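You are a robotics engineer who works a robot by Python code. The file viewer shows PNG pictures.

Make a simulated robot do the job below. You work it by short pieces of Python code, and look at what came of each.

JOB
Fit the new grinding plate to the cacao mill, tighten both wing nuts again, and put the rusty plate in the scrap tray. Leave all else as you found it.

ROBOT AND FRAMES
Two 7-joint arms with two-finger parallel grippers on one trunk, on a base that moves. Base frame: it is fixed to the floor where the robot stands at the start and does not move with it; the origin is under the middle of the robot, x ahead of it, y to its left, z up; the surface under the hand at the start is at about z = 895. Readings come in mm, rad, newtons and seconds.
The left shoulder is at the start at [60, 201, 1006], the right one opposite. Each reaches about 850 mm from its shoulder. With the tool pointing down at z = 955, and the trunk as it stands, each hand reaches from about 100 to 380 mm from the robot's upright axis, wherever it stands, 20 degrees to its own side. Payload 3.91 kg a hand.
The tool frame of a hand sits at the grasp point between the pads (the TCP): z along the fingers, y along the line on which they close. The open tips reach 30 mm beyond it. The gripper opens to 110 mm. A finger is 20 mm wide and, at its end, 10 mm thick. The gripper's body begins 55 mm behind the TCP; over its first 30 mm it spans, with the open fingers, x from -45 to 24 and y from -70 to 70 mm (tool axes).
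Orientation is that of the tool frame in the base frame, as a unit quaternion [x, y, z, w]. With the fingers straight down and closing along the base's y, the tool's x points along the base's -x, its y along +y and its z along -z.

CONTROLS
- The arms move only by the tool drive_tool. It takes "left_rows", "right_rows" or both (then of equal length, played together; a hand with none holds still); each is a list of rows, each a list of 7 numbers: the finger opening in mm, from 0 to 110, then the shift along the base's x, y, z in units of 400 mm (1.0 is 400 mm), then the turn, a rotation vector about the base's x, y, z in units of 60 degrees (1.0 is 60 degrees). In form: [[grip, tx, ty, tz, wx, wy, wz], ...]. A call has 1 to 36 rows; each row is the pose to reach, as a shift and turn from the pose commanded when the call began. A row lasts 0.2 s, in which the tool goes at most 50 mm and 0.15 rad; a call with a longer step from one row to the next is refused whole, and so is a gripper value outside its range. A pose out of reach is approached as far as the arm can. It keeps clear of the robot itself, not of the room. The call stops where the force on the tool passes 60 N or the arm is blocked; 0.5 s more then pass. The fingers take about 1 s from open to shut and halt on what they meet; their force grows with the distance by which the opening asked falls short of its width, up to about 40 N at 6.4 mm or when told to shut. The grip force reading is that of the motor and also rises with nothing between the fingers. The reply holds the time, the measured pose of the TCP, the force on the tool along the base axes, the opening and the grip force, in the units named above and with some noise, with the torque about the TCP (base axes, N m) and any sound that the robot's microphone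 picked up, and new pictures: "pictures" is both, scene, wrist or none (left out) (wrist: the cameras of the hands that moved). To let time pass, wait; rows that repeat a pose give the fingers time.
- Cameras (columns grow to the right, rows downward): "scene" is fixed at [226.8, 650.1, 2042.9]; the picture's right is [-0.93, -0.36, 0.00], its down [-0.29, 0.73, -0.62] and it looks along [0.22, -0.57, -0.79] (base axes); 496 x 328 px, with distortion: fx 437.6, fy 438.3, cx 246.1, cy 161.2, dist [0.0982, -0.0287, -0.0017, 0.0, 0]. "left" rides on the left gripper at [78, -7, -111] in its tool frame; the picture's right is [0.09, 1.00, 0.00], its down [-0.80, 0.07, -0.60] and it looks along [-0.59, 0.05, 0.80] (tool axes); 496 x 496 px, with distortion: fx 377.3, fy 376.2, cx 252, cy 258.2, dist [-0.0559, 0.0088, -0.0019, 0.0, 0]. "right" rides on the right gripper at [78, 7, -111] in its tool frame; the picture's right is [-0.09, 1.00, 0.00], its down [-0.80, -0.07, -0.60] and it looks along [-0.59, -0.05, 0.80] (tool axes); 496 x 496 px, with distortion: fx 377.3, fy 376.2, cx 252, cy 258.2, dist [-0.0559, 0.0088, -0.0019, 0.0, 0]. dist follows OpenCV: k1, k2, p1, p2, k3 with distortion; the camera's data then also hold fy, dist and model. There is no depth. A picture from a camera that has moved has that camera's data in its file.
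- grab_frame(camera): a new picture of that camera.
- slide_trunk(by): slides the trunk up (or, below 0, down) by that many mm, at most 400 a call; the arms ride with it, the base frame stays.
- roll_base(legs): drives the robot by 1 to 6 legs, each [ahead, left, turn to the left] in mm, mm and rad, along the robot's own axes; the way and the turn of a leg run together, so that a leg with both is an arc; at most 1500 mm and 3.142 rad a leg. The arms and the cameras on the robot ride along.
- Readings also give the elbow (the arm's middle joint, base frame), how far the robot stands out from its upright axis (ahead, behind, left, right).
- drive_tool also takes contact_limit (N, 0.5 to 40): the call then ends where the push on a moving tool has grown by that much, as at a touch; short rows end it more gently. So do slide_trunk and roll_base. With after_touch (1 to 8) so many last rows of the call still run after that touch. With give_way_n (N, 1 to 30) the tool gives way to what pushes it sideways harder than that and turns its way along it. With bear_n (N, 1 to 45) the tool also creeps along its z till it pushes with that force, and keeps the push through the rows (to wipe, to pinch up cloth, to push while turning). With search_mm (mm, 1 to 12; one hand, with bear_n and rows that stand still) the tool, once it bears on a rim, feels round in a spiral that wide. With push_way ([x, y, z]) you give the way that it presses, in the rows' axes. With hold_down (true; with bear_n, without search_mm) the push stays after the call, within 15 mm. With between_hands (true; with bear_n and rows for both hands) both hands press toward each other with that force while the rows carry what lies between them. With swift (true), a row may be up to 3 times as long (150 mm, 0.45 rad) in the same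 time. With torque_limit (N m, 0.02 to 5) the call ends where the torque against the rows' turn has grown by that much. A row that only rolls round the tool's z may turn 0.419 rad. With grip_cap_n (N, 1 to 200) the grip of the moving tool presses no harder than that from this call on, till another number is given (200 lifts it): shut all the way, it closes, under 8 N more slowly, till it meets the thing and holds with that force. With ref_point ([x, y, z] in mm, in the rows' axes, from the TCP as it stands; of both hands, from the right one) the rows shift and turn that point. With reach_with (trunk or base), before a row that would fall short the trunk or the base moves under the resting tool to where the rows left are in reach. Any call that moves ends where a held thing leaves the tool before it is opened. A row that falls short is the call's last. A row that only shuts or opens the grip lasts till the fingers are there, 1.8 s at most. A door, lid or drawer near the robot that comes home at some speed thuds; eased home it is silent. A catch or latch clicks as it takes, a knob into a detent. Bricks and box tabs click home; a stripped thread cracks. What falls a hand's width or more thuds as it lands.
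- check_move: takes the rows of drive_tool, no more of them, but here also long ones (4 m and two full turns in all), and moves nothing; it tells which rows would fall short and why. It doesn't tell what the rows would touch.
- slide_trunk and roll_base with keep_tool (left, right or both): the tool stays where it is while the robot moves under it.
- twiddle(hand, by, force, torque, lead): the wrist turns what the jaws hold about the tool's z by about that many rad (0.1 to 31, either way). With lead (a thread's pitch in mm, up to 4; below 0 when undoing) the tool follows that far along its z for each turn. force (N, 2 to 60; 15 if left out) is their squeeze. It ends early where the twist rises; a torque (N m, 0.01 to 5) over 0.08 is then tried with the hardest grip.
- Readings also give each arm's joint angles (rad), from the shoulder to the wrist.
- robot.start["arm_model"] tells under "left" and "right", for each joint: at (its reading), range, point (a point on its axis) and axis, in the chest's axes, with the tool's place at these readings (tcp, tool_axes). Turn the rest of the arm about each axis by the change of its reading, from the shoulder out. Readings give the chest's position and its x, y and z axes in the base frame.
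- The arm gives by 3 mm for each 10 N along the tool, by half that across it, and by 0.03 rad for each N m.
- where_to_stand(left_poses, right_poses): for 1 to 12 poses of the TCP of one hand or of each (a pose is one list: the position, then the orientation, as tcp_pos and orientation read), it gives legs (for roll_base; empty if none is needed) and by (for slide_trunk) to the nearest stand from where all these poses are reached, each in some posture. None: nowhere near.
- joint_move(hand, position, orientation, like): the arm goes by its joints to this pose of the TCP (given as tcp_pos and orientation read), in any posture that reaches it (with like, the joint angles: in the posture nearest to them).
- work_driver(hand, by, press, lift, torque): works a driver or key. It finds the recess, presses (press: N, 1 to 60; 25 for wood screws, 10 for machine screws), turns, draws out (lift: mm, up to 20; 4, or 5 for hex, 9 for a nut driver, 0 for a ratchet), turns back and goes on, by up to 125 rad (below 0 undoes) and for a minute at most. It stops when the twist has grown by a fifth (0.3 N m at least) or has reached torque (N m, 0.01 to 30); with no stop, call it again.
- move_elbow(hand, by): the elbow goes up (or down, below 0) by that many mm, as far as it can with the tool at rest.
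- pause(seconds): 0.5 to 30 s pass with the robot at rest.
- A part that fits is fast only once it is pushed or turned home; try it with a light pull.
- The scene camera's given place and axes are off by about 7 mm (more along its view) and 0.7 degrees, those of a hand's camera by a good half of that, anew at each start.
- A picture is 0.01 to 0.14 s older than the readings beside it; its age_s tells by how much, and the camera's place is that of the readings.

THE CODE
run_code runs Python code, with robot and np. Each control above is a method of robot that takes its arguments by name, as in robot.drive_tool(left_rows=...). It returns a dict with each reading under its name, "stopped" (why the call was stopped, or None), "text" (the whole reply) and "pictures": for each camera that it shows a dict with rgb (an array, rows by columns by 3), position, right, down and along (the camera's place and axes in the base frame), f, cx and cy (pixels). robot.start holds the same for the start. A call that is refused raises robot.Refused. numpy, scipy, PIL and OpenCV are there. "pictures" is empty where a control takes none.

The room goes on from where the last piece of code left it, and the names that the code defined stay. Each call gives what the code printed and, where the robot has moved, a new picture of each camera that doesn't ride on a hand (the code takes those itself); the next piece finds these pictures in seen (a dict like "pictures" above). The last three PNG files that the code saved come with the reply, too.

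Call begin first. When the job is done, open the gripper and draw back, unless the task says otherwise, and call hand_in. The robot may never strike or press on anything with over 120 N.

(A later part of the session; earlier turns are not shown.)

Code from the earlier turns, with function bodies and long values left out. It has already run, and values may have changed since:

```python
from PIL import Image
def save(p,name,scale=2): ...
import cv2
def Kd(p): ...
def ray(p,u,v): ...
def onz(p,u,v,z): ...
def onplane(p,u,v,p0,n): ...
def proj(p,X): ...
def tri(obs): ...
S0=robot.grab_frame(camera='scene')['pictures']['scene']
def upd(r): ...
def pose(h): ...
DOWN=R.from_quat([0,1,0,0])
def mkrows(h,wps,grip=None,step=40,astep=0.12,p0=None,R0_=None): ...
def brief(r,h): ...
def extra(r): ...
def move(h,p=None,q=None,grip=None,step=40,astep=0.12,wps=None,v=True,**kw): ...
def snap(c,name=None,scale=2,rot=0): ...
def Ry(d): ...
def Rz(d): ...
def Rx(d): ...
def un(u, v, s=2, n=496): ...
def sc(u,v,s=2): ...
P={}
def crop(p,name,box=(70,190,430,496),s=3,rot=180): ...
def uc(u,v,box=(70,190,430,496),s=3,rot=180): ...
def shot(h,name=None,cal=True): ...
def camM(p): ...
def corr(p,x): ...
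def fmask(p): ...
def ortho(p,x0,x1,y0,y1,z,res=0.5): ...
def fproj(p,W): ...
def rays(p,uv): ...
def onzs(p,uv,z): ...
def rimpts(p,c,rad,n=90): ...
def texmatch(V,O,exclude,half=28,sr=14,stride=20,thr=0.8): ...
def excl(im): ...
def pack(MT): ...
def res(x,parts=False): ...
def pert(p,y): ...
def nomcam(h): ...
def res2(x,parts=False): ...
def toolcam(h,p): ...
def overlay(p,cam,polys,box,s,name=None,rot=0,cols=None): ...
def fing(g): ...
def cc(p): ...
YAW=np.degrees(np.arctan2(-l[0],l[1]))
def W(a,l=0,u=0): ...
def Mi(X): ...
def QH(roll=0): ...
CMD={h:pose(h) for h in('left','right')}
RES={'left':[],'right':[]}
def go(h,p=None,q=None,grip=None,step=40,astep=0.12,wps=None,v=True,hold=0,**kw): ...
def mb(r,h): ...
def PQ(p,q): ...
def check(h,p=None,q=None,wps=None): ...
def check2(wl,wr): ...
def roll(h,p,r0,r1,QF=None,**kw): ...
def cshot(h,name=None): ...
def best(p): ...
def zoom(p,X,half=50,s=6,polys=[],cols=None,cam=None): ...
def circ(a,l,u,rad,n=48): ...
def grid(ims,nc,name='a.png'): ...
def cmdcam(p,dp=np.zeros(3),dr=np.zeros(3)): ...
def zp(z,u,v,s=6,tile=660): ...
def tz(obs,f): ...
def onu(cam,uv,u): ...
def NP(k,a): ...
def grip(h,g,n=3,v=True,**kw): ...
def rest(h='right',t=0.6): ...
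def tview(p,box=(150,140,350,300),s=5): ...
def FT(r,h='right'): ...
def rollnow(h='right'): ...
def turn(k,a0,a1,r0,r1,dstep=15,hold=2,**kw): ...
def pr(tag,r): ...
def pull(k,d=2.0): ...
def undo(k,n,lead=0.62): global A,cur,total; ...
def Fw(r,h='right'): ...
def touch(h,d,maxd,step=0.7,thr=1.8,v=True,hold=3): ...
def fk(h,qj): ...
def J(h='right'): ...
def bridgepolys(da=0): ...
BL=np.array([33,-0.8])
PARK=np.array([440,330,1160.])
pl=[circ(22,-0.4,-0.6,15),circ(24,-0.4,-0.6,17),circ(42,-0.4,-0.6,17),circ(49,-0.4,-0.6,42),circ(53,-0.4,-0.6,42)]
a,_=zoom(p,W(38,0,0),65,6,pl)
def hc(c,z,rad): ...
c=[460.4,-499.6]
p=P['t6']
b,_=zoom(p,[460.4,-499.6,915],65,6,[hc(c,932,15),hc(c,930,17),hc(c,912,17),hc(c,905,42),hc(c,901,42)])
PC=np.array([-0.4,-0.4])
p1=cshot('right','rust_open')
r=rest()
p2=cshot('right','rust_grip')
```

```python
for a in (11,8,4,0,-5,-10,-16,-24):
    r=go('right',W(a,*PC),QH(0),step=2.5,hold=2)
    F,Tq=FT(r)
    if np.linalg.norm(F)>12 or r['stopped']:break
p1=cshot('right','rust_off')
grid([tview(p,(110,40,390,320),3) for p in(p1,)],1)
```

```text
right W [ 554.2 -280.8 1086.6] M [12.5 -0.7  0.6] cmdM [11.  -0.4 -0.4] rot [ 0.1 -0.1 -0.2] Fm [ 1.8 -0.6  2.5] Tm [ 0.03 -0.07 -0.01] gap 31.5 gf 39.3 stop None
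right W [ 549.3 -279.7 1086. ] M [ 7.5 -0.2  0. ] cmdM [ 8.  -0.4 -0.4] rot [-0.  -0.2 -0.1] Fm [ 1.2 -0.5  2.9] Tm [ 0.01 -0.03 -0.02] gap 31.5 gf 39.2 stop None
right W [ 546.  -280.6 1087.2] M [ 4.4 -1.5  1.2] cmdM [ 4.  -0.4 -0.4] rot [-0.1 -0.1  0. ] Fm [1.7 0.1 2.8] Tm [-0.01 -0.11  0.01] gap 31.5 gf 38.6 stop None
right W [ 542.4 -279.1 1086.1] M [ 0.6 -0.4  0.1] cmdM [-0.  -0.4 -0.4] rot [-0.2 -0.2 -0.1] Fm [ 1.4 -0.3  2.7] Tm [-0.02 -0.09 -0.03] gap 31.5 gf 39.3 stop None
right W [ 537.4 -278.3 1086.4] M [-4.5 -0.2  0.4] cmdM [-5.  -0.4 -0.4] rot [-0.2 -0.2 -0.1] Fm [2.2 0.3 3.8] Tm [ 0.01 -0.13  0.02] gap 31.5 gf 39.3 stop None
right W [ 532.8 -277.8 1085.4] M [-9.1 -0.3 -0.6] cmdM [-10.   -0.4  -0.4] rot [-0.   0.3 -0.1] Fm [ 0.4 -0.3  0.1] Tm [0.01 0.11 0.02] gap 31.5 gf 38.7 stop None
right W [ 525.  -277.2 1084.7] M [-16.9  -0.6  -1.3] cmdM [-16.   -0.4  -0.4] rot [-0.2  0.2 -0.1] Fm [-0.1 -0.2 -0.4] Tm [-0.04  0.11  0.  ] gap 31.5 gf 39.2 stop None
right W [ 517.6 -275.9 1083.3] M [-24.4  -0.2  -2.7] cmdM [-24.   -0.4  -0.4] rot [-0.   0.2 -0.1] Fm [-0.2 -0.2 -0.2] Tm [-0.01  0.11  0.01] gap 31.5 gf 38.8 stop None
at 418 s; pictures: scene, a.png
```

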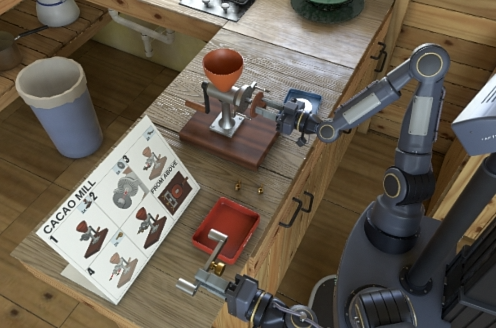

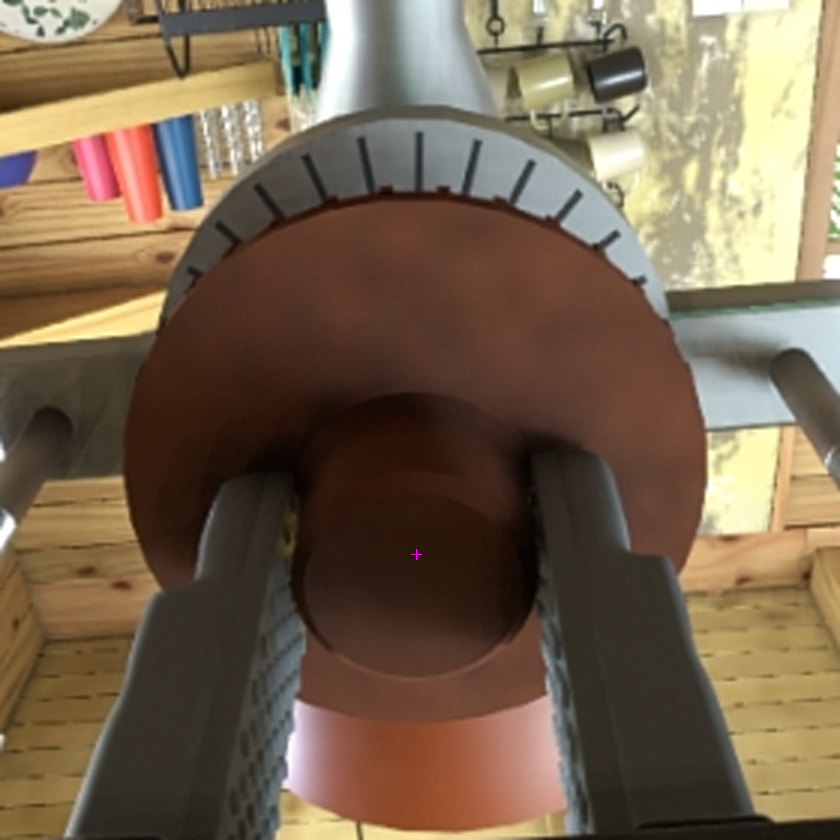

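```python
r=go('right',W(-105,*PC),QH(0),step=15,v=False);J()
r=go('right',[420,-330,1180],Ry(-50)*DOWN,step=25,astep=0.08,v=False);J()
r=go('right',[400,-250,1150],Ry(-20)*DOWN,step=25,astep=0.08,v=False);J()
check('right',wps=[([380,-50,1100],Ry(-20)*DOWN),([350,60,1080],Ry(-20)*DOWN)])
r=go('right',[380,-30,1080],Ry(-20)*DOWN,step=30);J()
p=cshot('right','red0');crop(p,'a.png',(0,166,496,496),2,180)
p=cshot('left');crop(p,'b.png',(0,0,496,330),2,0)
```

```text
right [0.965, -0.066, 0.869, 2.539, 0.021, -0.963, -0.311] [47.2, -300.5, 1331.6]
right [-0.225, -0.34, -0.204, 1.864, -0.436, 0.745, 0.024] [-50.4, -333.2, 1298.9]
right [-0.241, -0.105, 0.014, 1.689, -0.424, 1.306, 0.253] [24.2, -324.8, 1320.3]
5 every row is in reach
right W [ 379.2  -29.5 1079.9] M [-191.4  227.8   -6.1] cmdM [-190.5  227.4   -6. ] rot [-5.8 69.8 -4.2] Fm [-0.3 -0.3 -2.3] Tm [-0.03  0.04 -0.01] gap 31.5 gf 39.0 stop None
right [-0.534, 0.229, 0.302, 1.812, -0.607, 1.19, 1.021] [125.6, -280.0, 1329.3]
at 427 s; pictures: scene, a.png, b.png
```

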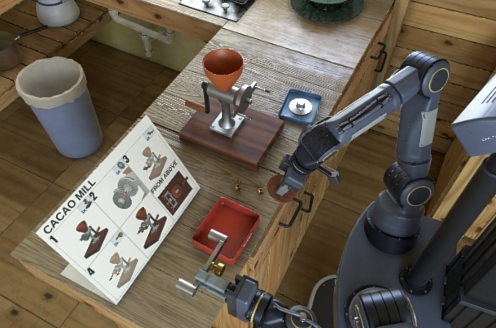

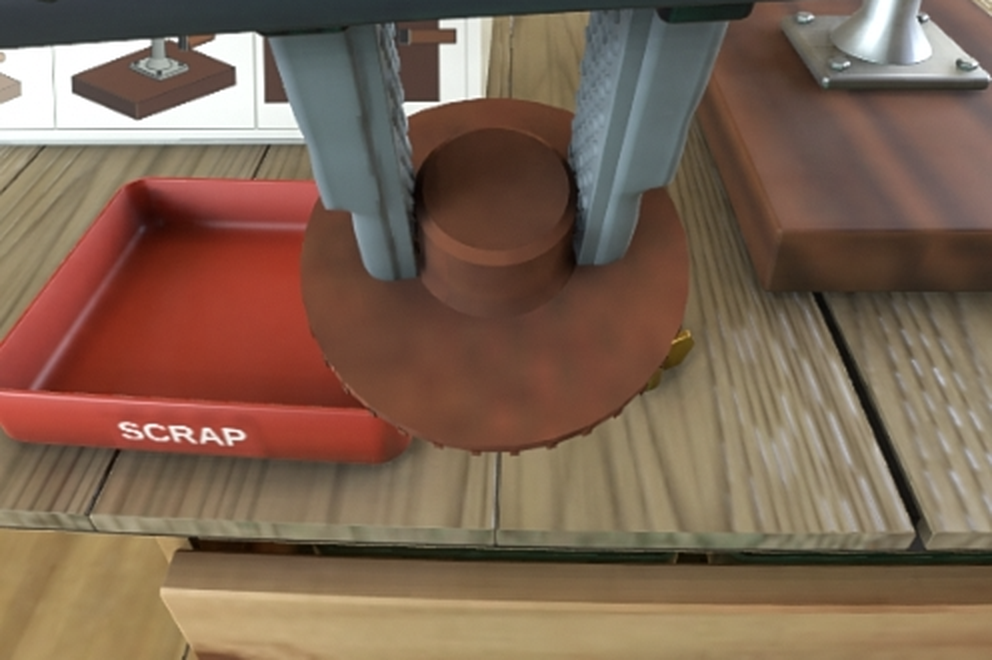

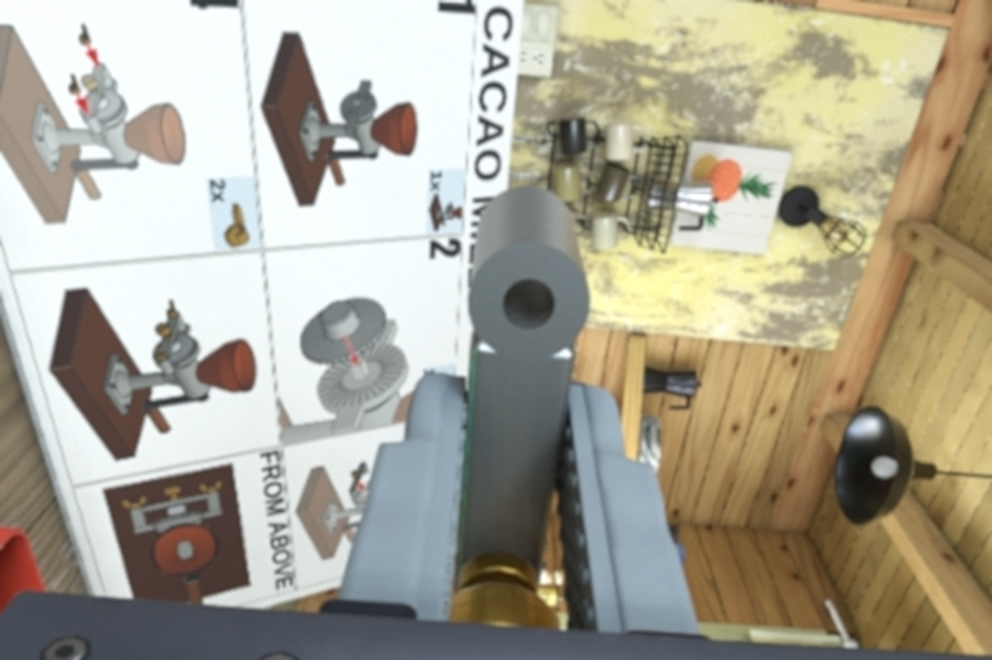

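```python
cs=np.array([onz(S0,*sc(u,v,3),925) for u,v in[(667,592),(780,648),(702,795),(577,715)]]);print(cs,cs.mean(0))
pr0=best(P['red0']);print([onz(pr0,*uc(u,v,(0,166,496,496),2),925).round() for u,v in[(128,180),(0,395),(400,415)]])
RT=cs.mean(0)[:2]
r=go('right',[RT[0],RT[1],1030],DOWN,step=30,hold=1);J()
p=cshot('right','red1');overlay(p,best(p),[hc(RT,898,42)],(0,0,496,330),2,'a.png',180);
```

```text
[[563.298  -9.374 925.   ]
 [433.677  10.461 925.   ]
 [446.555 180.778 925.   ]
 [587.707 149.009 925.   ]] [507.809  82.719 925.   ]
[array([602., 152., 925.]), array([462., 158., 925.]), array([439.,   3., 925.])]
right W [ 507.9   82.8 1029.2] M [-77.1 354.7 -56.8] cmdM [-77.2 354.7 -56. ] rot [-5.3 90.  -5.5] Fm [ 0.8  0.6 -3.3] Tm [ 0.    0.   -0.02] gap 31.5 gf 38.9 stop None
right [-0.532, 0.915, 0.276, 0.967, -0.476, 1.534, 0.81] [291.4, -144.2, 1248.9]
at 429 s; pictures: scene, a.png
```

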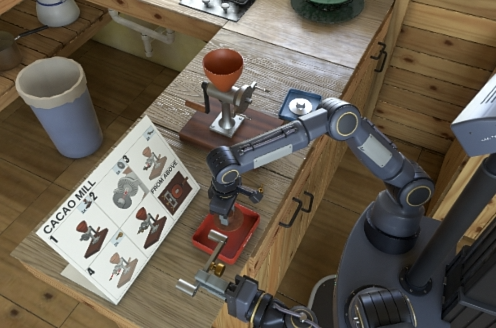

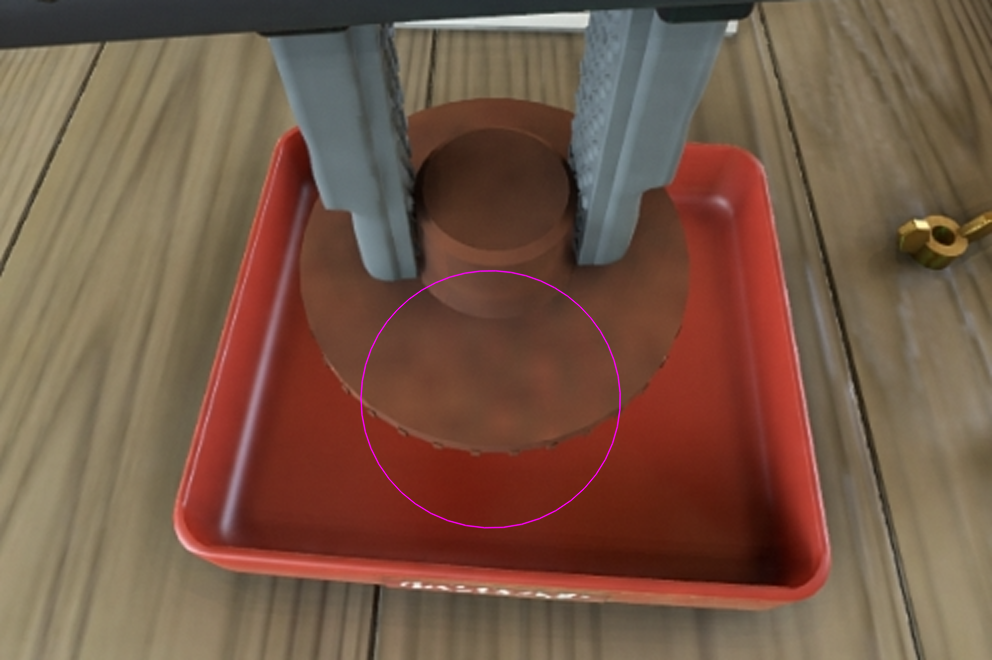

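```python
RT=np.array([515,80.])
r=go('right',[*RT,965],DOWN,step=15,hold=1,v=False)
r=go('right',[*RT,944],DOWN,step=4,hold=1,contact_limit=5)
ok=touch('right',[0,0,-1],12,step=1.0,thr=3.0);print(ok)
if ok:
    ZP=CMD['right'][0][2]
    r=grip('right',36,3);r=grip('right',56,3)
    p1=cshot('right','rust_down')
    r=go('right',[*RT,1050],DOWN,step=20,hold=1)
    p=cshot('right','red2');crop(p,'a.png',(0,166,496,496),2,180)
```

```text
right W [514.8  80.2 943.7] M [ -69.9  353.  -142.3] cmdM [ -69.7  352.8 -142. ] rot [-5.3 90.  -5.5] Fm [ 0.5  0.6 -4.1] Tm [-0.01 -0.02 -0.01] gap 31.5 gf 39.5 stop None
  1.0 [515.  80. 943.] [515.9, 80.7, 942.2] [ 0.   0.1 -0.8] 
  2.0 [515.  80. 942.] [513.2, 81.1, 941.3] [ 0.1 -0.4 -0.4] 
  3.0 [515.  80. 941.] [513.6, 80.8, 941.2] [ 0.2  0.1 -0.3] 
  4.0 [515.  80. 940.] [513.8, 80.6, 939.9] [0.1 0.1 0. ] 
  5.0 [515.  80. 939.] [513.9, 80.2, 940.4] [ 0.2  0.2 -0.5] 
  6.0 [515.  80. 938.] [514.9, 80.0, 939.1] [ 0.2 -0.6 -0.2] 
  7.0 [515.  80. 937.] [514.9, 80.1, 939.1] [0.3 0.1 0. ] 
  8.0 [515.  80. 936.] [514.1, 81.5, 938.4] [ 1.  -0.6  4.4] 
True
right W [514.4  81.9 938.7] M [ -70.5  354.6 -147.3] cmdM [ -69.7  352.8 -150. ] rot [-5.4 90.1 -5.6] Fm [-0.1 -0.2 -0.2] Tm [-0.02 -0.    0.04] gap 35.8 gf 0.1 stop None
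right W [513.9  81.2 938.8] M [ -70.9  353.9 -147.2] cmdM [ -69.7  352.8 -150. ] rot [-5.3 90.1 -5.7] Fm [-0.3  0.1  0.1] Tm [ 0.02 -0.01  0.01] gap 55.6 gf 0.1 stop None
right W [ 514.6   80.2 1050.6] M [-70.1 353.  -35.4] cmdM [-69.7 352.8 -36. ] rot [-5.3 90.1 -5.7] Fm [-0.8 -0.6  0.9] Tm [-0.02  0.01 -0.01] gap 55.6 gf 0.1 stop None
at 446 s; pictures: scene, a.png
```

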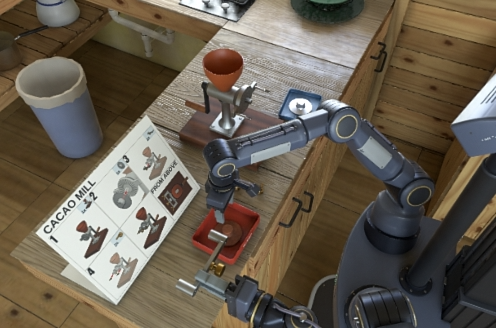

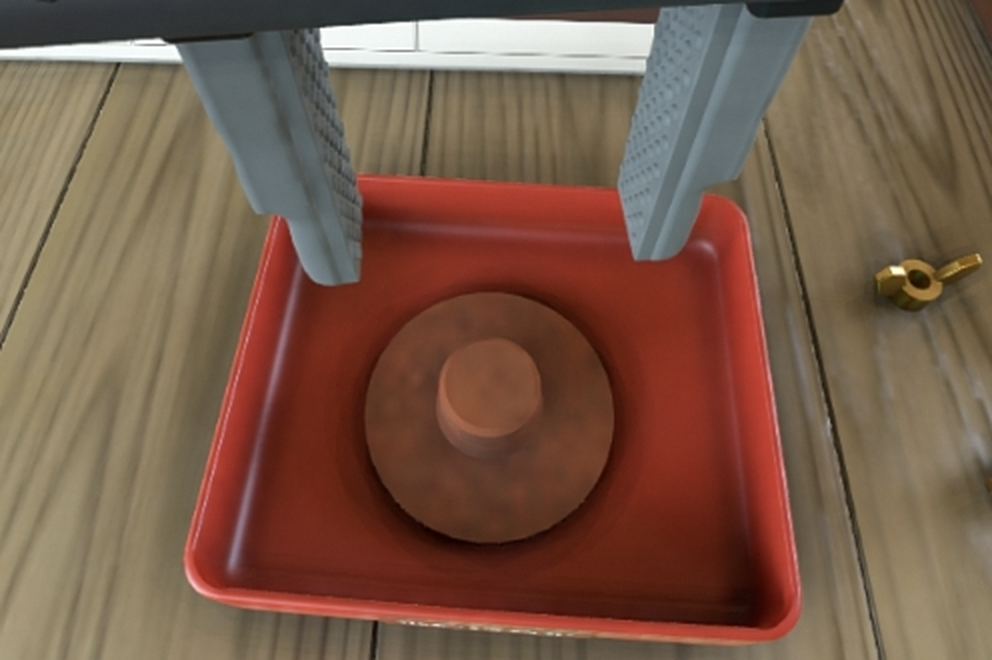

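```python
r=go('right',wps=[([380,-30,1100],Ry(-20)*DOWN),([400,-250,1150],Ry(-20)*DOWN)],v=False,grip=70);J()
r=go('right',[420,-330,1180],Ry(-50)*DOWN,v=False);J()
r=go('right',W(-110,0,0),QH(0),step=25,astep=0.08,v=False);J()
RES['right']=[]
ph=W(-25,*PC)
r=go('right',ph,QH(0),step=20,hold=2);J();cur=0
for ro in (-90,0,90,170):
    r=roll('right',ph,cur,ro,hold=1);cur=ro
    cshot('right','sh%d'%ro)
r=roll('right',ph,cur,0,v=False)
print(np.array(RES['right']))
def sq(a,h,ang=0,c=PC): return [W(a,c[0]+h*2**.5*np.cos(t),c[1]+h*2**.5*np.sin(t)) for t in np.radians(ang+45+90*np.arange(5))]
zs=[zoom(P['sh%d'%ro],W(40,*PC),41,8,[[W(33,*PC)]]) for ro in(-90,0,90,170)]
grid([z[0] for z in zs],2)
```

```text
right [-0.272, -0.099, -0.021, 1.677, -0.419, 1.314, 0.243] [25.8, -328.0, 1320.7]
right [-0.236, -0.337, -0.215, 1.861, -0.433, 0.75, 0.017] [-47.7, -333.9, 1299.3]
right [1.302, -0.155, 1.176, 2.552, -0.009, -0.963, -0.199] [45.7, -270.3, 1339.5]
right W [ 516.2 -276.  1086.9] M [-25.8  -0.5   0.9] cmdM [-25.   -0.4  -0.4] rot [ 0.1  0.2 -0. ] Fm [-0.1 -0.3  0.3] Tm [-0.01 -0.01  0.01] gap 69.6 gf 0.0 stop None
right [1.101, 0.351, 1.169, 2.29, 0.171, -0.956, -0.775] [110.6, -405.8, 1273.7]
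right W [ 517.1 -276.3 1085.2] M [-24.9  -0.7  -0.8] cmdM [-25.   -0.4  -0.4] rot [ -0.3  -0.1 -89.9] Fm [ 1.  -0.5 -0.3] Tm [-0.01 -0.    0.04] gap 69.6 gf 0.0 stop None
right W [ 517.3 -276.8 1085.3] M [-24.6  -1.1  -0.7] cmdM [-25.   -0.4  -0.4] rot [0.2 0.1 0.1] Fm [-0.1  0.3 -0.2] Tm [-0.    0.01  0.03] gap 69.6 gf 0.0 stop None
right W [ 516.1 -275.9 1085.3] M [-25.9  -0.4  -0.7] cmdM [-25.   -0.4  -0.4] rot [ 0.2 -0.1 90.3] Fm [-0.1 -0.  -0.6] Tm [-0.02 -0.01  0.03] gap 69.6 gf 0.2 stop None
right W [ 516.2 -276.1 1084.6] M [-25.8  -0.6  -1.4] cmdM [-25.   -0.4  -0.4] rot [  0.4   0.2 170.2] Fm [-0.9  0.2 -0.1] Tm [ 0.02  0.   -0.02] gap 69.6 gf 0.0 stop None
[[-0.787  0.034  1.338  0.17   2.823 -1.339]
 [ 0.113 -0.266 -0.362  2.117  1.877  4.222]
 [ 0.313 -0.766 -0.262  1.497  1.327 -2.837]
 [-0.887  0.134 -0.262  5.984 -0.36  -3.641]
 [-0.787 -0.066 -0.962  3.264  5.078  2.004]
 [-0.487 -1.266 -0.262 -6.887  3.248  0.073]]
at 466 s; pictures: scene, a.png
```

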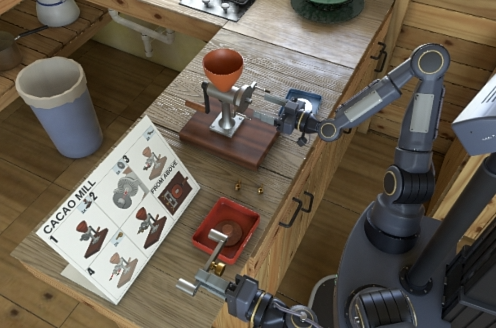

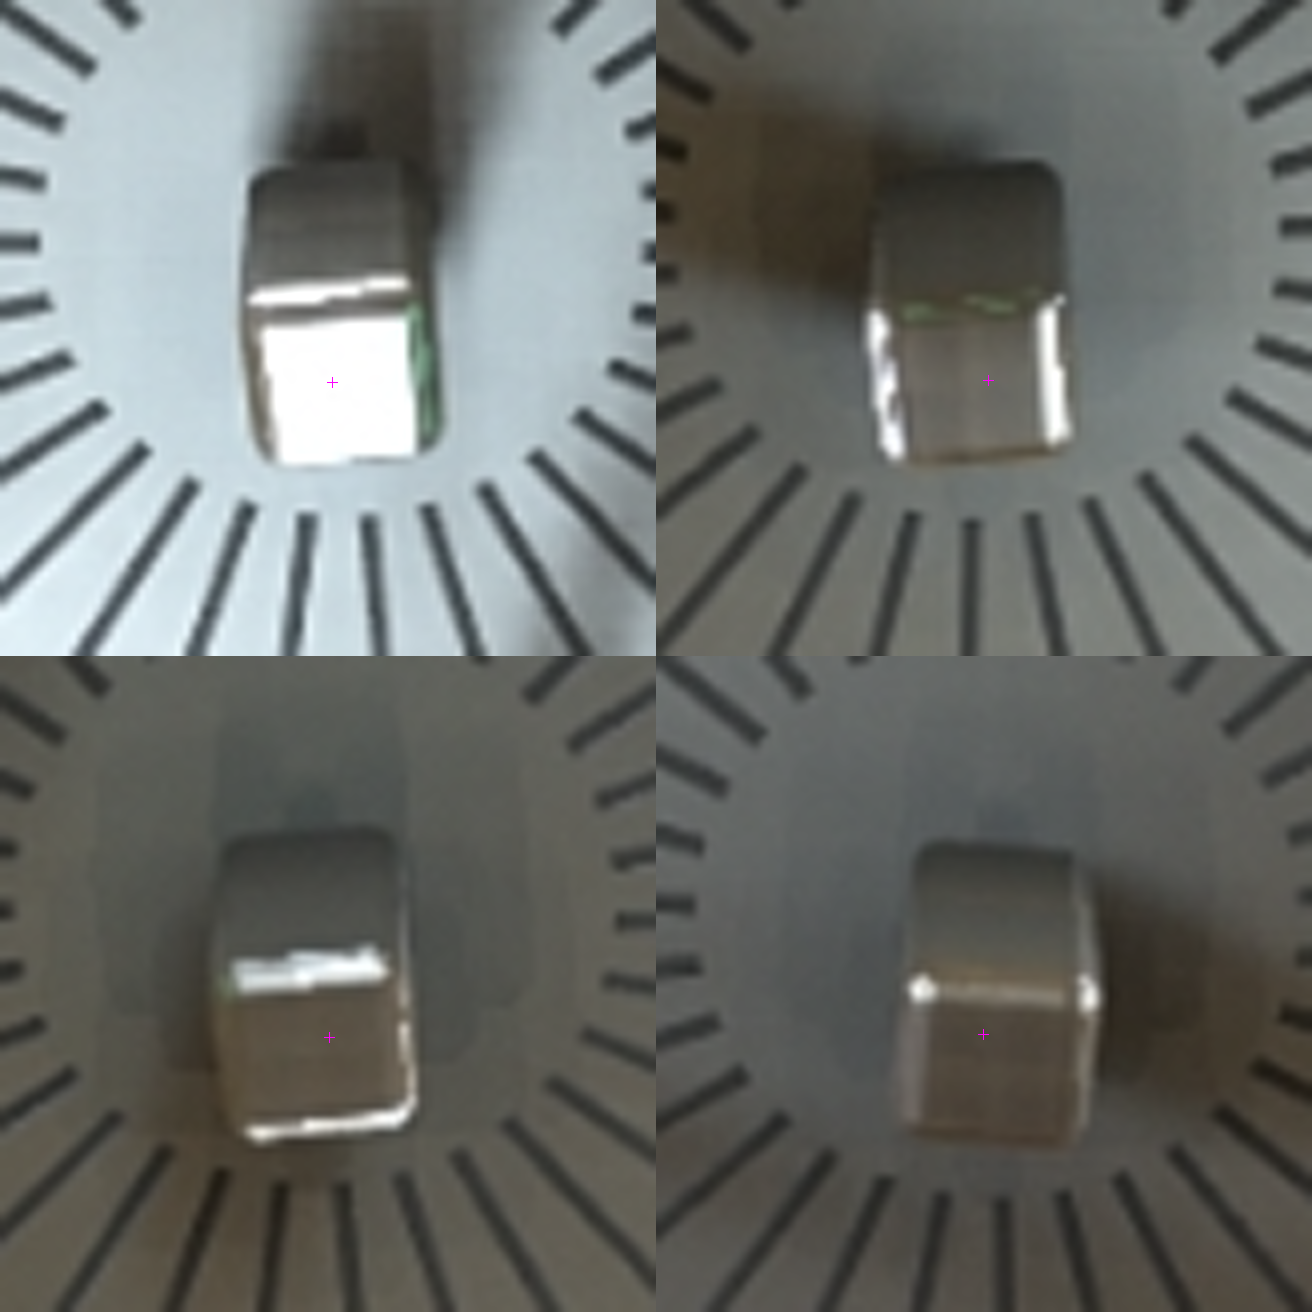

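```python
ims=[P['sh%d'%ro] for ro in(-90,0,90,170)]
def tz(obs,f,s=8,tile=656): 
    X,e=tri([(f(ims[i]),*zp(zs[i],*o,s,tile)) for i,o in enumerate(obs) if o]); return Mi(X).round(2),e
for f in (best,cmdcam): print(tz([(340,390),(972,386),(322,1052),(1002,1070)],f))
c,_=tz([(340,390),(972,386),(322,1052),(1002,1070)],cmdcam)
for i,pp in enumerate([[(262,327),(408,317),(417,452),(277,463)],[(897,324),(1040,313),(1048,445),(905,457)],[(238,993),(392,982),(400,1110),(250,1122)],[(930,1000),(1080,1007),(1075,1138),(922,1130)]]):
    X=np.array([Mi(onplane(cmdcam(ims[i]),*zp(zs[i],*uv,8,656),W(c[0]),Rz(YAW).apply([1,0,0]))) for uv in pp]);d=np.roll(X,-1,0)-X
    print(np.linalg.norm(d,axis=1),(np.degrees(np.arctan2(d[:,2],d[:,1]))+45)%90-45)
r=go('right',W(-110,0,0),QH(0),step=25,v=False);J()
r=go('right',[420,-330,1180],Ry(-50)*DOWN,step=25,astep=0.08,v=False,grip=52);J()
NPc=np.array([460.4,-499.6])
r=go('right',[430,-470,1120],Ry(-15)*DOWN,v=False);J()
r=go('right',[*NPc,1000],DOWN,step=25,hold=2);J()
p=cshot('right','np0');overlay(p,best(p),[hc(NPc,905,42),hc(NPc,928,14)],(100,20,400,330),3,'a.png');
```

```text
(array([30.79, -1.09, -1.11]), [0.24, 0.21, 0.74, 0.74])
(array([32.22, -0.71, -1.01]), [0.09, 0.03, 0.25, 0.3])
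[8.829 9.026 8.717 9.141] [ 0.73   0.797 -0.026  0.091]
[8.649 8.8   8.899 8.897] [ 0.223  1.29  -0.348  2.885]
[9.336 8.573 9.35  8.681] [ 0.55   1.198 -0.11   1.276]
[9.087 8.825 9.529 8.751] [-2.161 -3.729 -1.722 -0.848]
right [1.339, -0.187, 1.187, 2.552, -0.047, -0.958, -0.145] [45.7, -256.2, 1340.1]
right [-0.379, -0.356, -0.307, 1.869, -0.529, 0.764, 0.094] [-49.6, -351.8, 1291.4]
right [-0.22, 0.161, -0.785, 1.293, -0.044, 1.332, -0.581] [107.4, -303.3, 1323.8]
right W [ 460.6 -498.9  999.1] M [ -54.2 -228.4  -86.9] cmdM [ -54.3 -229.1  -86. ] rot [-5.7 89.9 -5.5] Fm [ 0.2 -0.2 -1.1] Tm [ 0.02  0.01 -0.01] gap 51.6 gf 0.1 stop None
right [0.009, 0.524, -0.799, 1.204, 0.105, 1.321, -0.71] [229.5, -304.0, 1278.9]
at 474 s; pictures: scene, a.png
```

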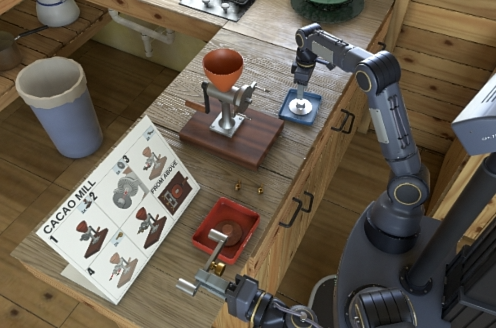

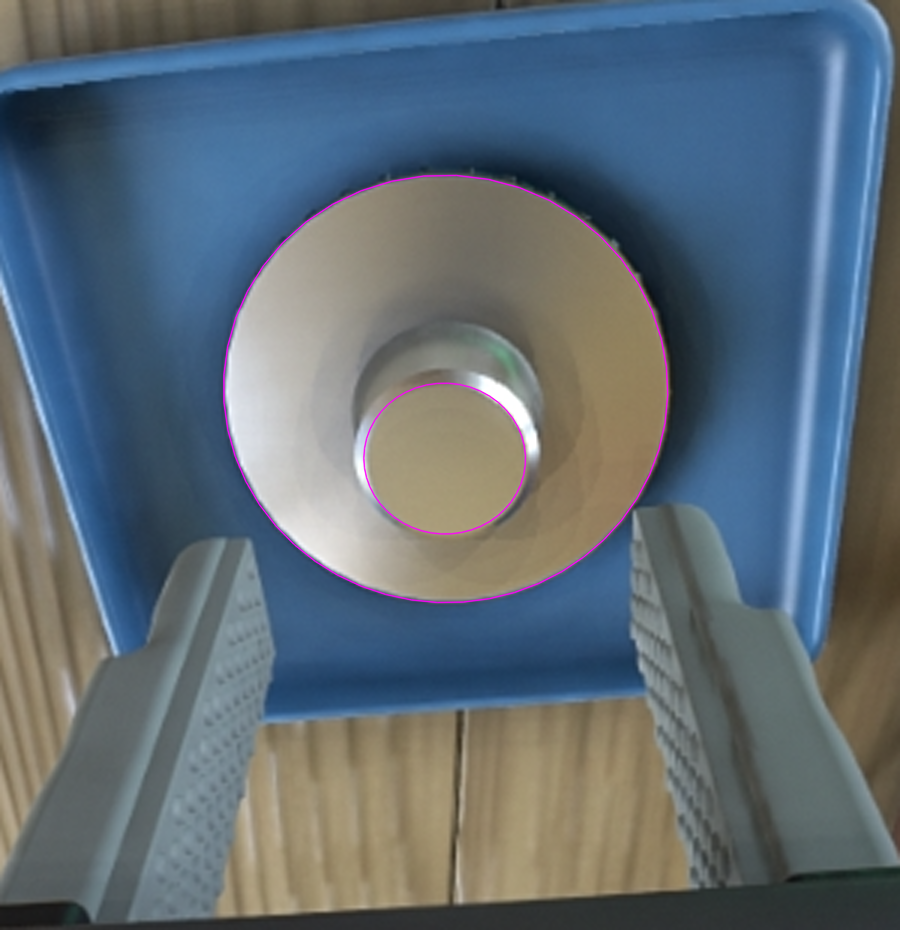

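```python
r=go('right',[*NPc,960],DOWN,step=15,hold=1,v=False)
r=go('right',[*NPc,938],DOWN,step=4,hold=2,contact_limit=5)
p1=cshot('right','new_open')
def tc(z,rad,x=0,y=0): return [[x+rad*np.cos(t),y+rad*np.sin(t),z] for t in np.linspace(0,2*np.pi,49)]
def pview(p,s=3): return overlay(p,toolcam('right',p),[tc(33,42),tc(10,14)],(110,70,390,320),s)
grid([pview(P['rust_off']),pview(p1)],2)
```

```text
right W [ 461.8 -499.6  938.2] M [ -53.  -229.  -147.8] cmdM [ -54.3 -229.1 -148. ] rot [-5.6 89.9 -5.6] Fm [-0.4 -0.   0.3] Tm [ 0.   -0.02 -0.04] gap 51.6 gf 0.0 stop None
at 478 s; pictures: scene, a.png
```

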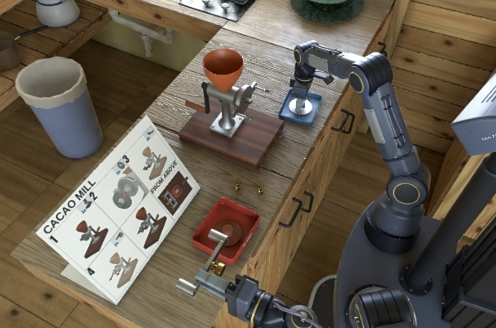

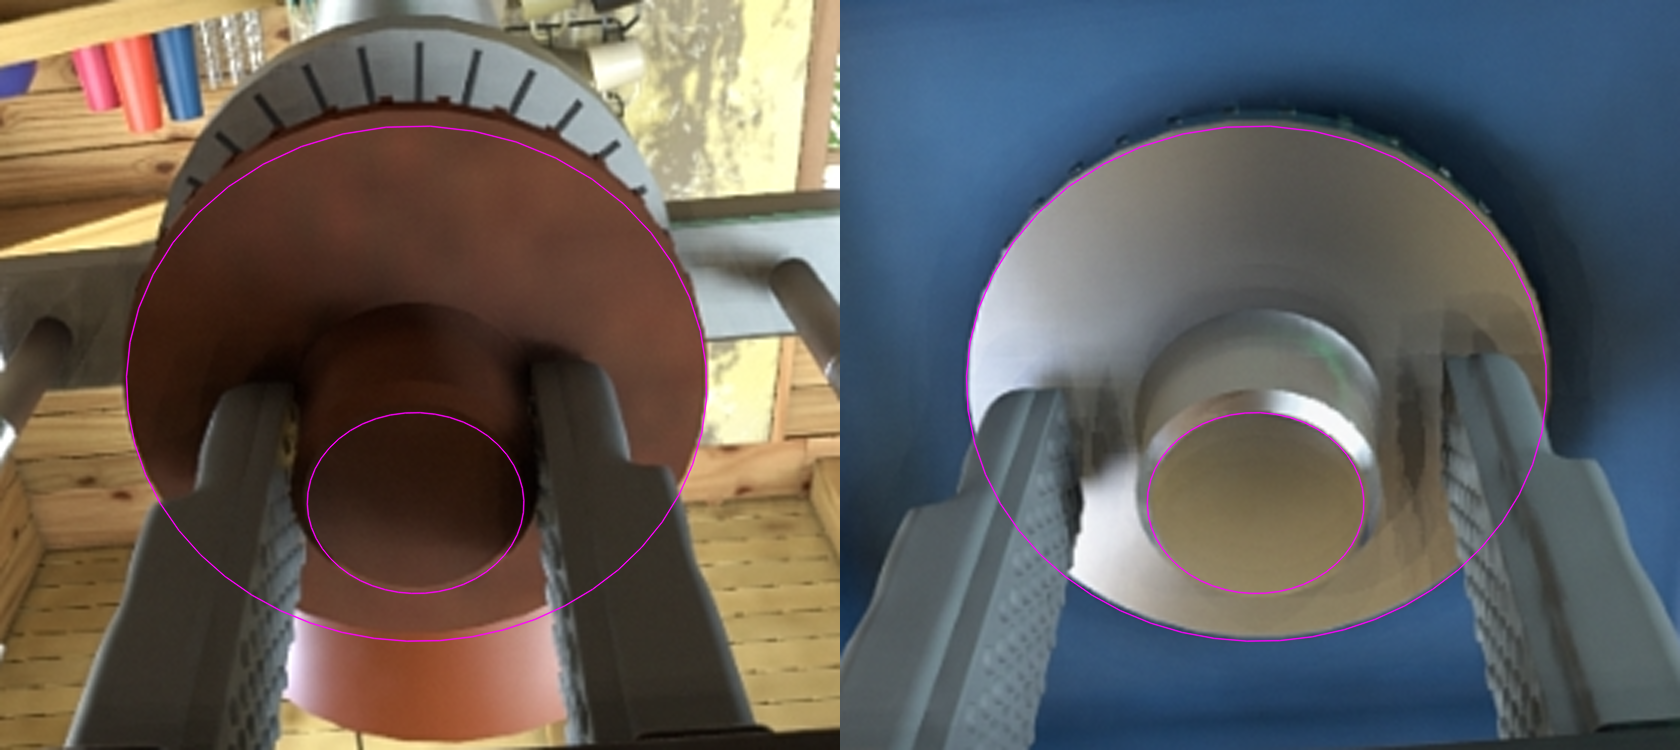

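```python
r=grip('right',0,3,grip_cap_n=8)
r=grip('right',0,3,grip_cap_n=200)
r=go('right',[*NPc,960],DOWN,step=5,hold=1)
r=go('right',[450,-490,1100],DOWN,step=25,hold=1);J()
P['new_held']=p=cshot('right');grid([pview(p)],1)
QL=Rz(-45)*QH(90);PL=np.array([430,150,1150.])
QS=Rz(75)*Ry(-85)*DOWN;PS=np.array([500,-20,1240.])
check2([(PL,QL)],[([400,-400,1230],Ry(-15)*DOWN),([420,-200,1250],Rz(40)*Ry(-45)*DOWN),(PS,QS)])
```

```text
right W [ 461.7 -499.5  938.3] M [ -53.1 -228.9 -147.7] cmdM [ -54.3 -229.1 -148. ] rot [-5.6 90.2 -5.6] Fm [-0.1  0.3  0.4] Tm [-0.02 -0.04  0.  ] gap 31.9 gf 7.8 stop None
right W [ 461.5 -499.6  938.3] M [ -53.3 -229.  -147.7] cmdM [ -54.3 -229.1 -148. ] rot [-5.7 89.8 -5.5] Fm [-0.2  0.6  1.8] Tm [ 0.02 -0.14 -0.01] gap 31.6 gf 39.1 stop None
right W [ 460.2 -499.6  959.9] M [ -54.5 -229.2 -126.1] cmdM [ -54.3 -229.1 -126. ] rot [-5.6 90.  -5.6] Fm [-0.5 -1.5 -3.5] Tm [ 0.   -0.03 -0.01] gap 31.6 gf 39.1 stop None
right W [ 450.7 -489.9 1100.6] M [ -65.1 -220.7   14.6] cmdM [ -65.8 -220.9   14. ] rot [-5.7 90.1 -5.5] Fm [-0.3  0.2 -2.9] Tm [-0.01  0.01 -0.01] gap 31.6 gf 38.7 stop None
right [-0.061, 0.44, -0.819, 1.007, 0.044, 1.599, -0.668] [204.0, -297.9, 1298.7]
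8 every row is in reach
at 485 s; pictures: scene, a.png
```

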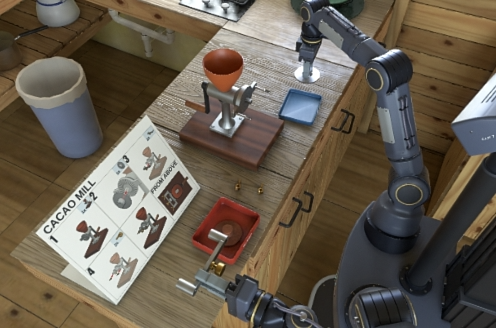

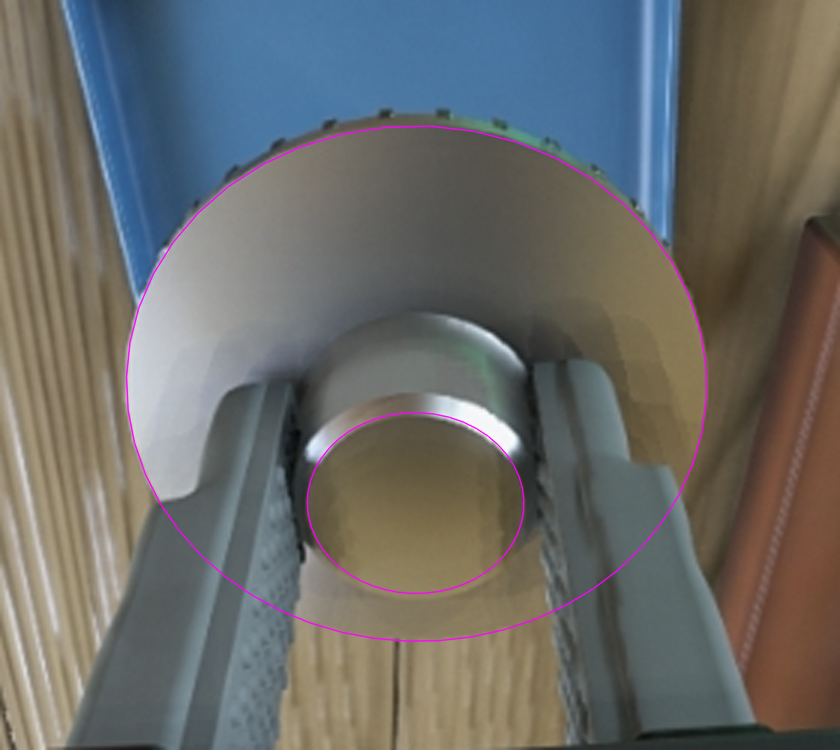

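```python
r=go('left',[430,200,1150],QL,step=25,astep=0.08,hold=1);J('left')
r=go('right',[400,-400,1230],Ry(-15)*DOWN,step=30,v=False);J()
r=go('right',[420,-200,1250],Rz(40)*Ry(-45)*DOWN,step=30,astep=0.1,v=False);J()
r=go('right',PS,QS,step=25,astep=0.1,hold=2);J()
p=cshot('left','show0');crop(p,'a.png',(0,0,496,330),2,0)
```

```text
left W [ 428.9  200.5 1150.2] M [-169.7  462.1   64.2] cmdM [-168.5  461.8   64. ] rot [ 34.9 -35.   84.8] Fm [ 0.7 -0.2 -2.5] Tm [ 0.09 -0.01  0.01] gap 19.4 gf 39.0 stop None
left [-1.393, -0.735, -1.244, 2.107, -2.489, -0.45, -0.113] [19.5, 499.2, 1163.4]
right [-0.539, 0.014, -0.705, 1.14, -0.278, 1.656, -0.281] [63.9, -313.9, 1321.2]
right [-0.855, -0.19, -0.524, 1.527, -0.096, 1.171, -0.483] [17.7, -361.4, 1301.7]
right W [ 499.7  -19.7 1239.9] M [-72.9 252.  153.9] cmdM [-72.6 251.7 154. ] rot [-81.6   4.3  -3.6] Fm [-0.1  0.2 -3.1] Tm [-0.09 -0.01  0.03] gap 31.6 gf 38.9 stop None
right [-0.744, 0.339, -0.731, 1.569, 1.433, 1.223, -1.792] [144.6, -238.7, 1333.3]
at 495 s; pictures: scene, a.png
```

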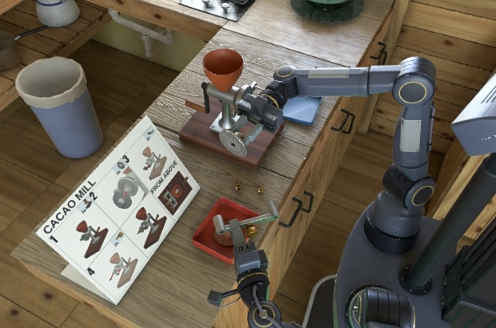

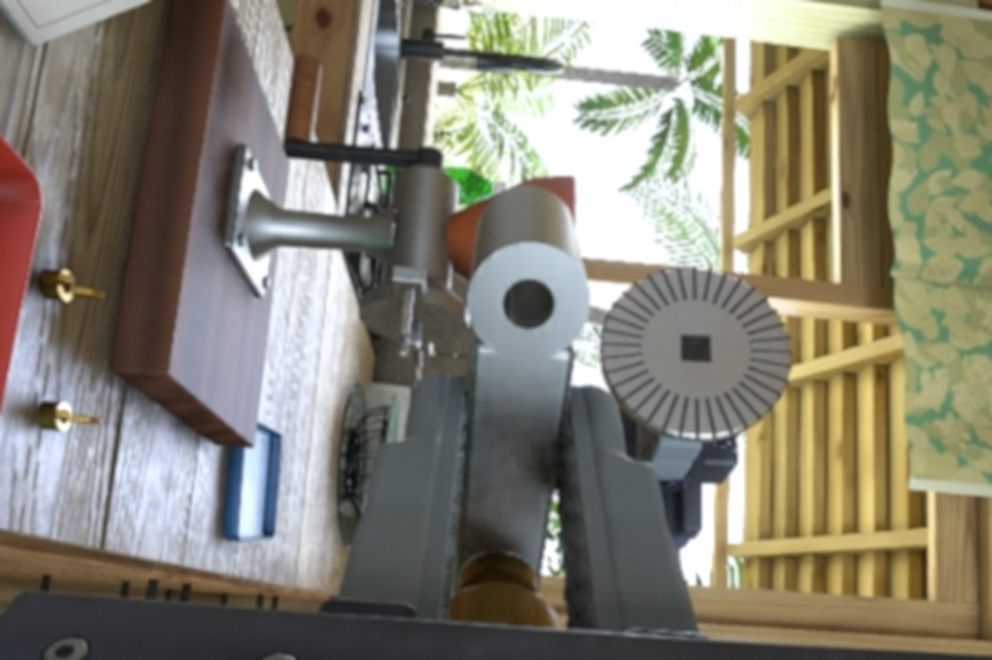

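```python
p=P['show0'];cam=best(p);t,Q=CMD['right']
def rect(p,cam,t,Q,z,half=50,res=0.125):
    xs=np.arange(-half,half,res);X,Y=np.meshgrid(xs,xs,indexing='ij')
    Wd=t+Q.apply(np.stack([X.ravel(),Y.ravel(),np.full(X.size,z)],1))
    uv=fproj(cam,Wd).reshape(X.shape+(2,)).astype(np.float32)
    return cv2.remap(p['rgb'],uv[...,0],uv[...,1],cv2.INTER_CUBIC)
im=rect(p,cam,t,Q,39);Image.fromarray(im).save('a.png')
g=im.astype(float).mean(2);sub=g[280:520,280:520];thr=(np.percentile(sub,8)+np.percentile(sub,70))/2
m=(sub<thr).astype(np.uint8);cn=max(cv2.findContours(m,cv2.RETR_EXTERNAL,cv2.CHAIN_APPROX_NONE)[0],key=cv2.contourArea)
print(cv2.minAreaRect(cn))
yy,xx=np.nonzero(cv2.drawContours(m*0,[cn],0,1,-1));z4=((xx-xx.mean())+1j*(yy-yy.mean()))**4
print('centre mm',(xx.mean()-120)/8,(yy.mean()-120)/8,'side',len(xx)**.5/8,'angle',np.degrees(np.angle(-z4.sum()))/4)
```

```text
((111.5, 106.0), (102.0, 101.0), 90.0)
centre mm -1.0955149501661126 -1.7945085010748478 side 12.645404303540476 angle 0.22496774412423698
at 495 s; pictures: a.png
```

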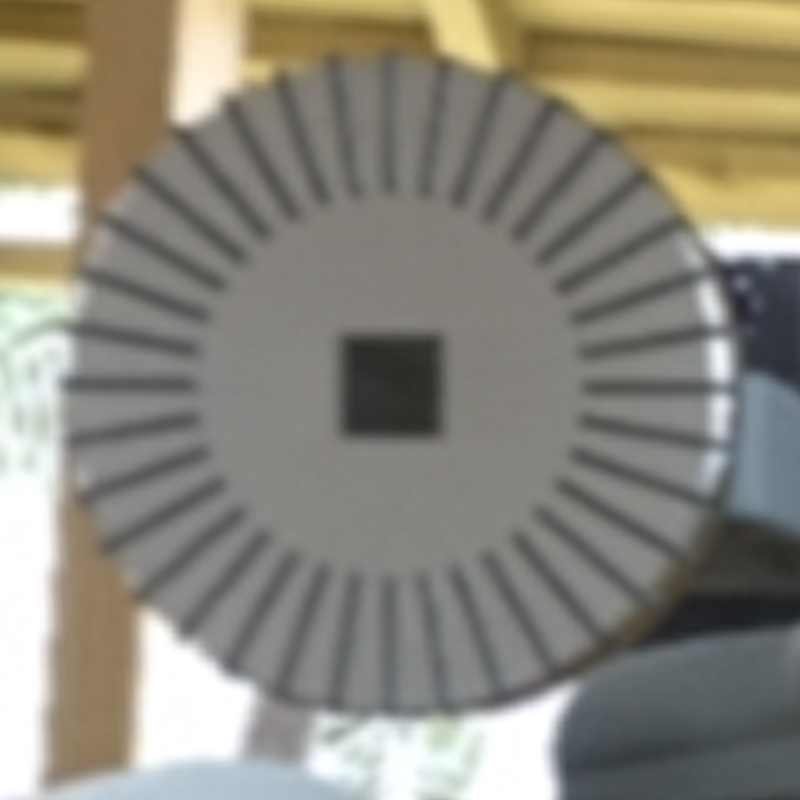

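```python
r=go('right',[420,-200,1250],Rz(40)*Ry(-45)*DOWN,step=30,astep=0.1,v=False);J()
r=go('left',PARK,QH(90),step=25,astep=0.08,v=False);J('left')
r=go('right',[410,-330,1190],Ry(-50)*DOWN,step=30,astep=0.1,v=False);J()
r=go('right',W(-110,0,0),QH(0),step=25,astep=0.08,v=False);J()
PC=np.array([-0.6,-1.0]);RES['right']=[]
r=go('right',W(-70,*PC),QH(0),step=15,hold=2);J()
r=go('right',W(-40,*PC),QH(0),step=10,hold=2)
r=go('right',W(-24,*PC),QH(0),step=6,hold=2)
p1=cshot('right','ins0');print(np.array(RES['right']))
def fixed(p): return overlay(p,best(p),[circ(53,-0.7,-1.0,46),[W(53,65.4,-0.8)],[W(53,-66.2,-0.6)]],(100,40,400,320),3)
grid([fixed(P['rust_off']),fixed(p1)],2)
```

```text
right [-0.915, -0.195, -0.569, 1.52, -0.112, 1.18, -0.473] [20.1, -365.3, 1303.8]
left [-1.11, -0.806, -0.948, 2.253, -2.393, 0.314, -0.129] [-50.0, 490.8, 1152.5]
right [-0.527, -0.401, -0.37, 1.85, -0.616, 0.857, 0.168] [-52.5, -369.5, 1274.7]
right [-1.484, -0.424, -1.34, 2.552, -2.869, 1.045, 2.218] [47.8, -436.2, 1249.9]
right W [ 471.7 -271.7 1084.9] M [-70.5  -1.5  -1.1] cmdM [-70.   -0.6  -1. ] rot [-0.2  0.1 -0.2] Fm [ 0.5  0.  -3.2] Tm [-0.02  0.11  0.01] gap 31.6 gf 38.8 stop None
right [-1.721, -0.565, -1.527, 2.435, -2.866, 1.058, 2.059] [87.4, -466.5, 1214.6]
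right W [ 501.9 -275.3 1086.2] M [-40.1  -1.5   0.2] cmdM [-40.   -0.6  -1. ] rot [-0.2  0.1 -0.3] Fm [-0.1  0.5 -3.3] Tm [-0.01  0.09  0.  ] gap 31.6 gf 38.7 stop None
right W [ 517.8 -278.2 1084.9] M [-23.9  -2.5  -1.1] cmdM [-24.   -0.6  -1. ] rot [-0.1  0.1 -0.2] Fm [ 0.1  0.3 -3.1] Tm [-0.    0.09 -0.02] gap 31.6 gf 39.1 stop None
[[-0.588 -0.869 -0.062 -4.152  1.668  2.812]
 [-0.171 -0.868  1.238 -4.064  3.078  2.895]
 [-0.156 -1.848 -0.062 -2.74   1.583  1.4  ]]
at 511 s; pictures: scene, a.png
```

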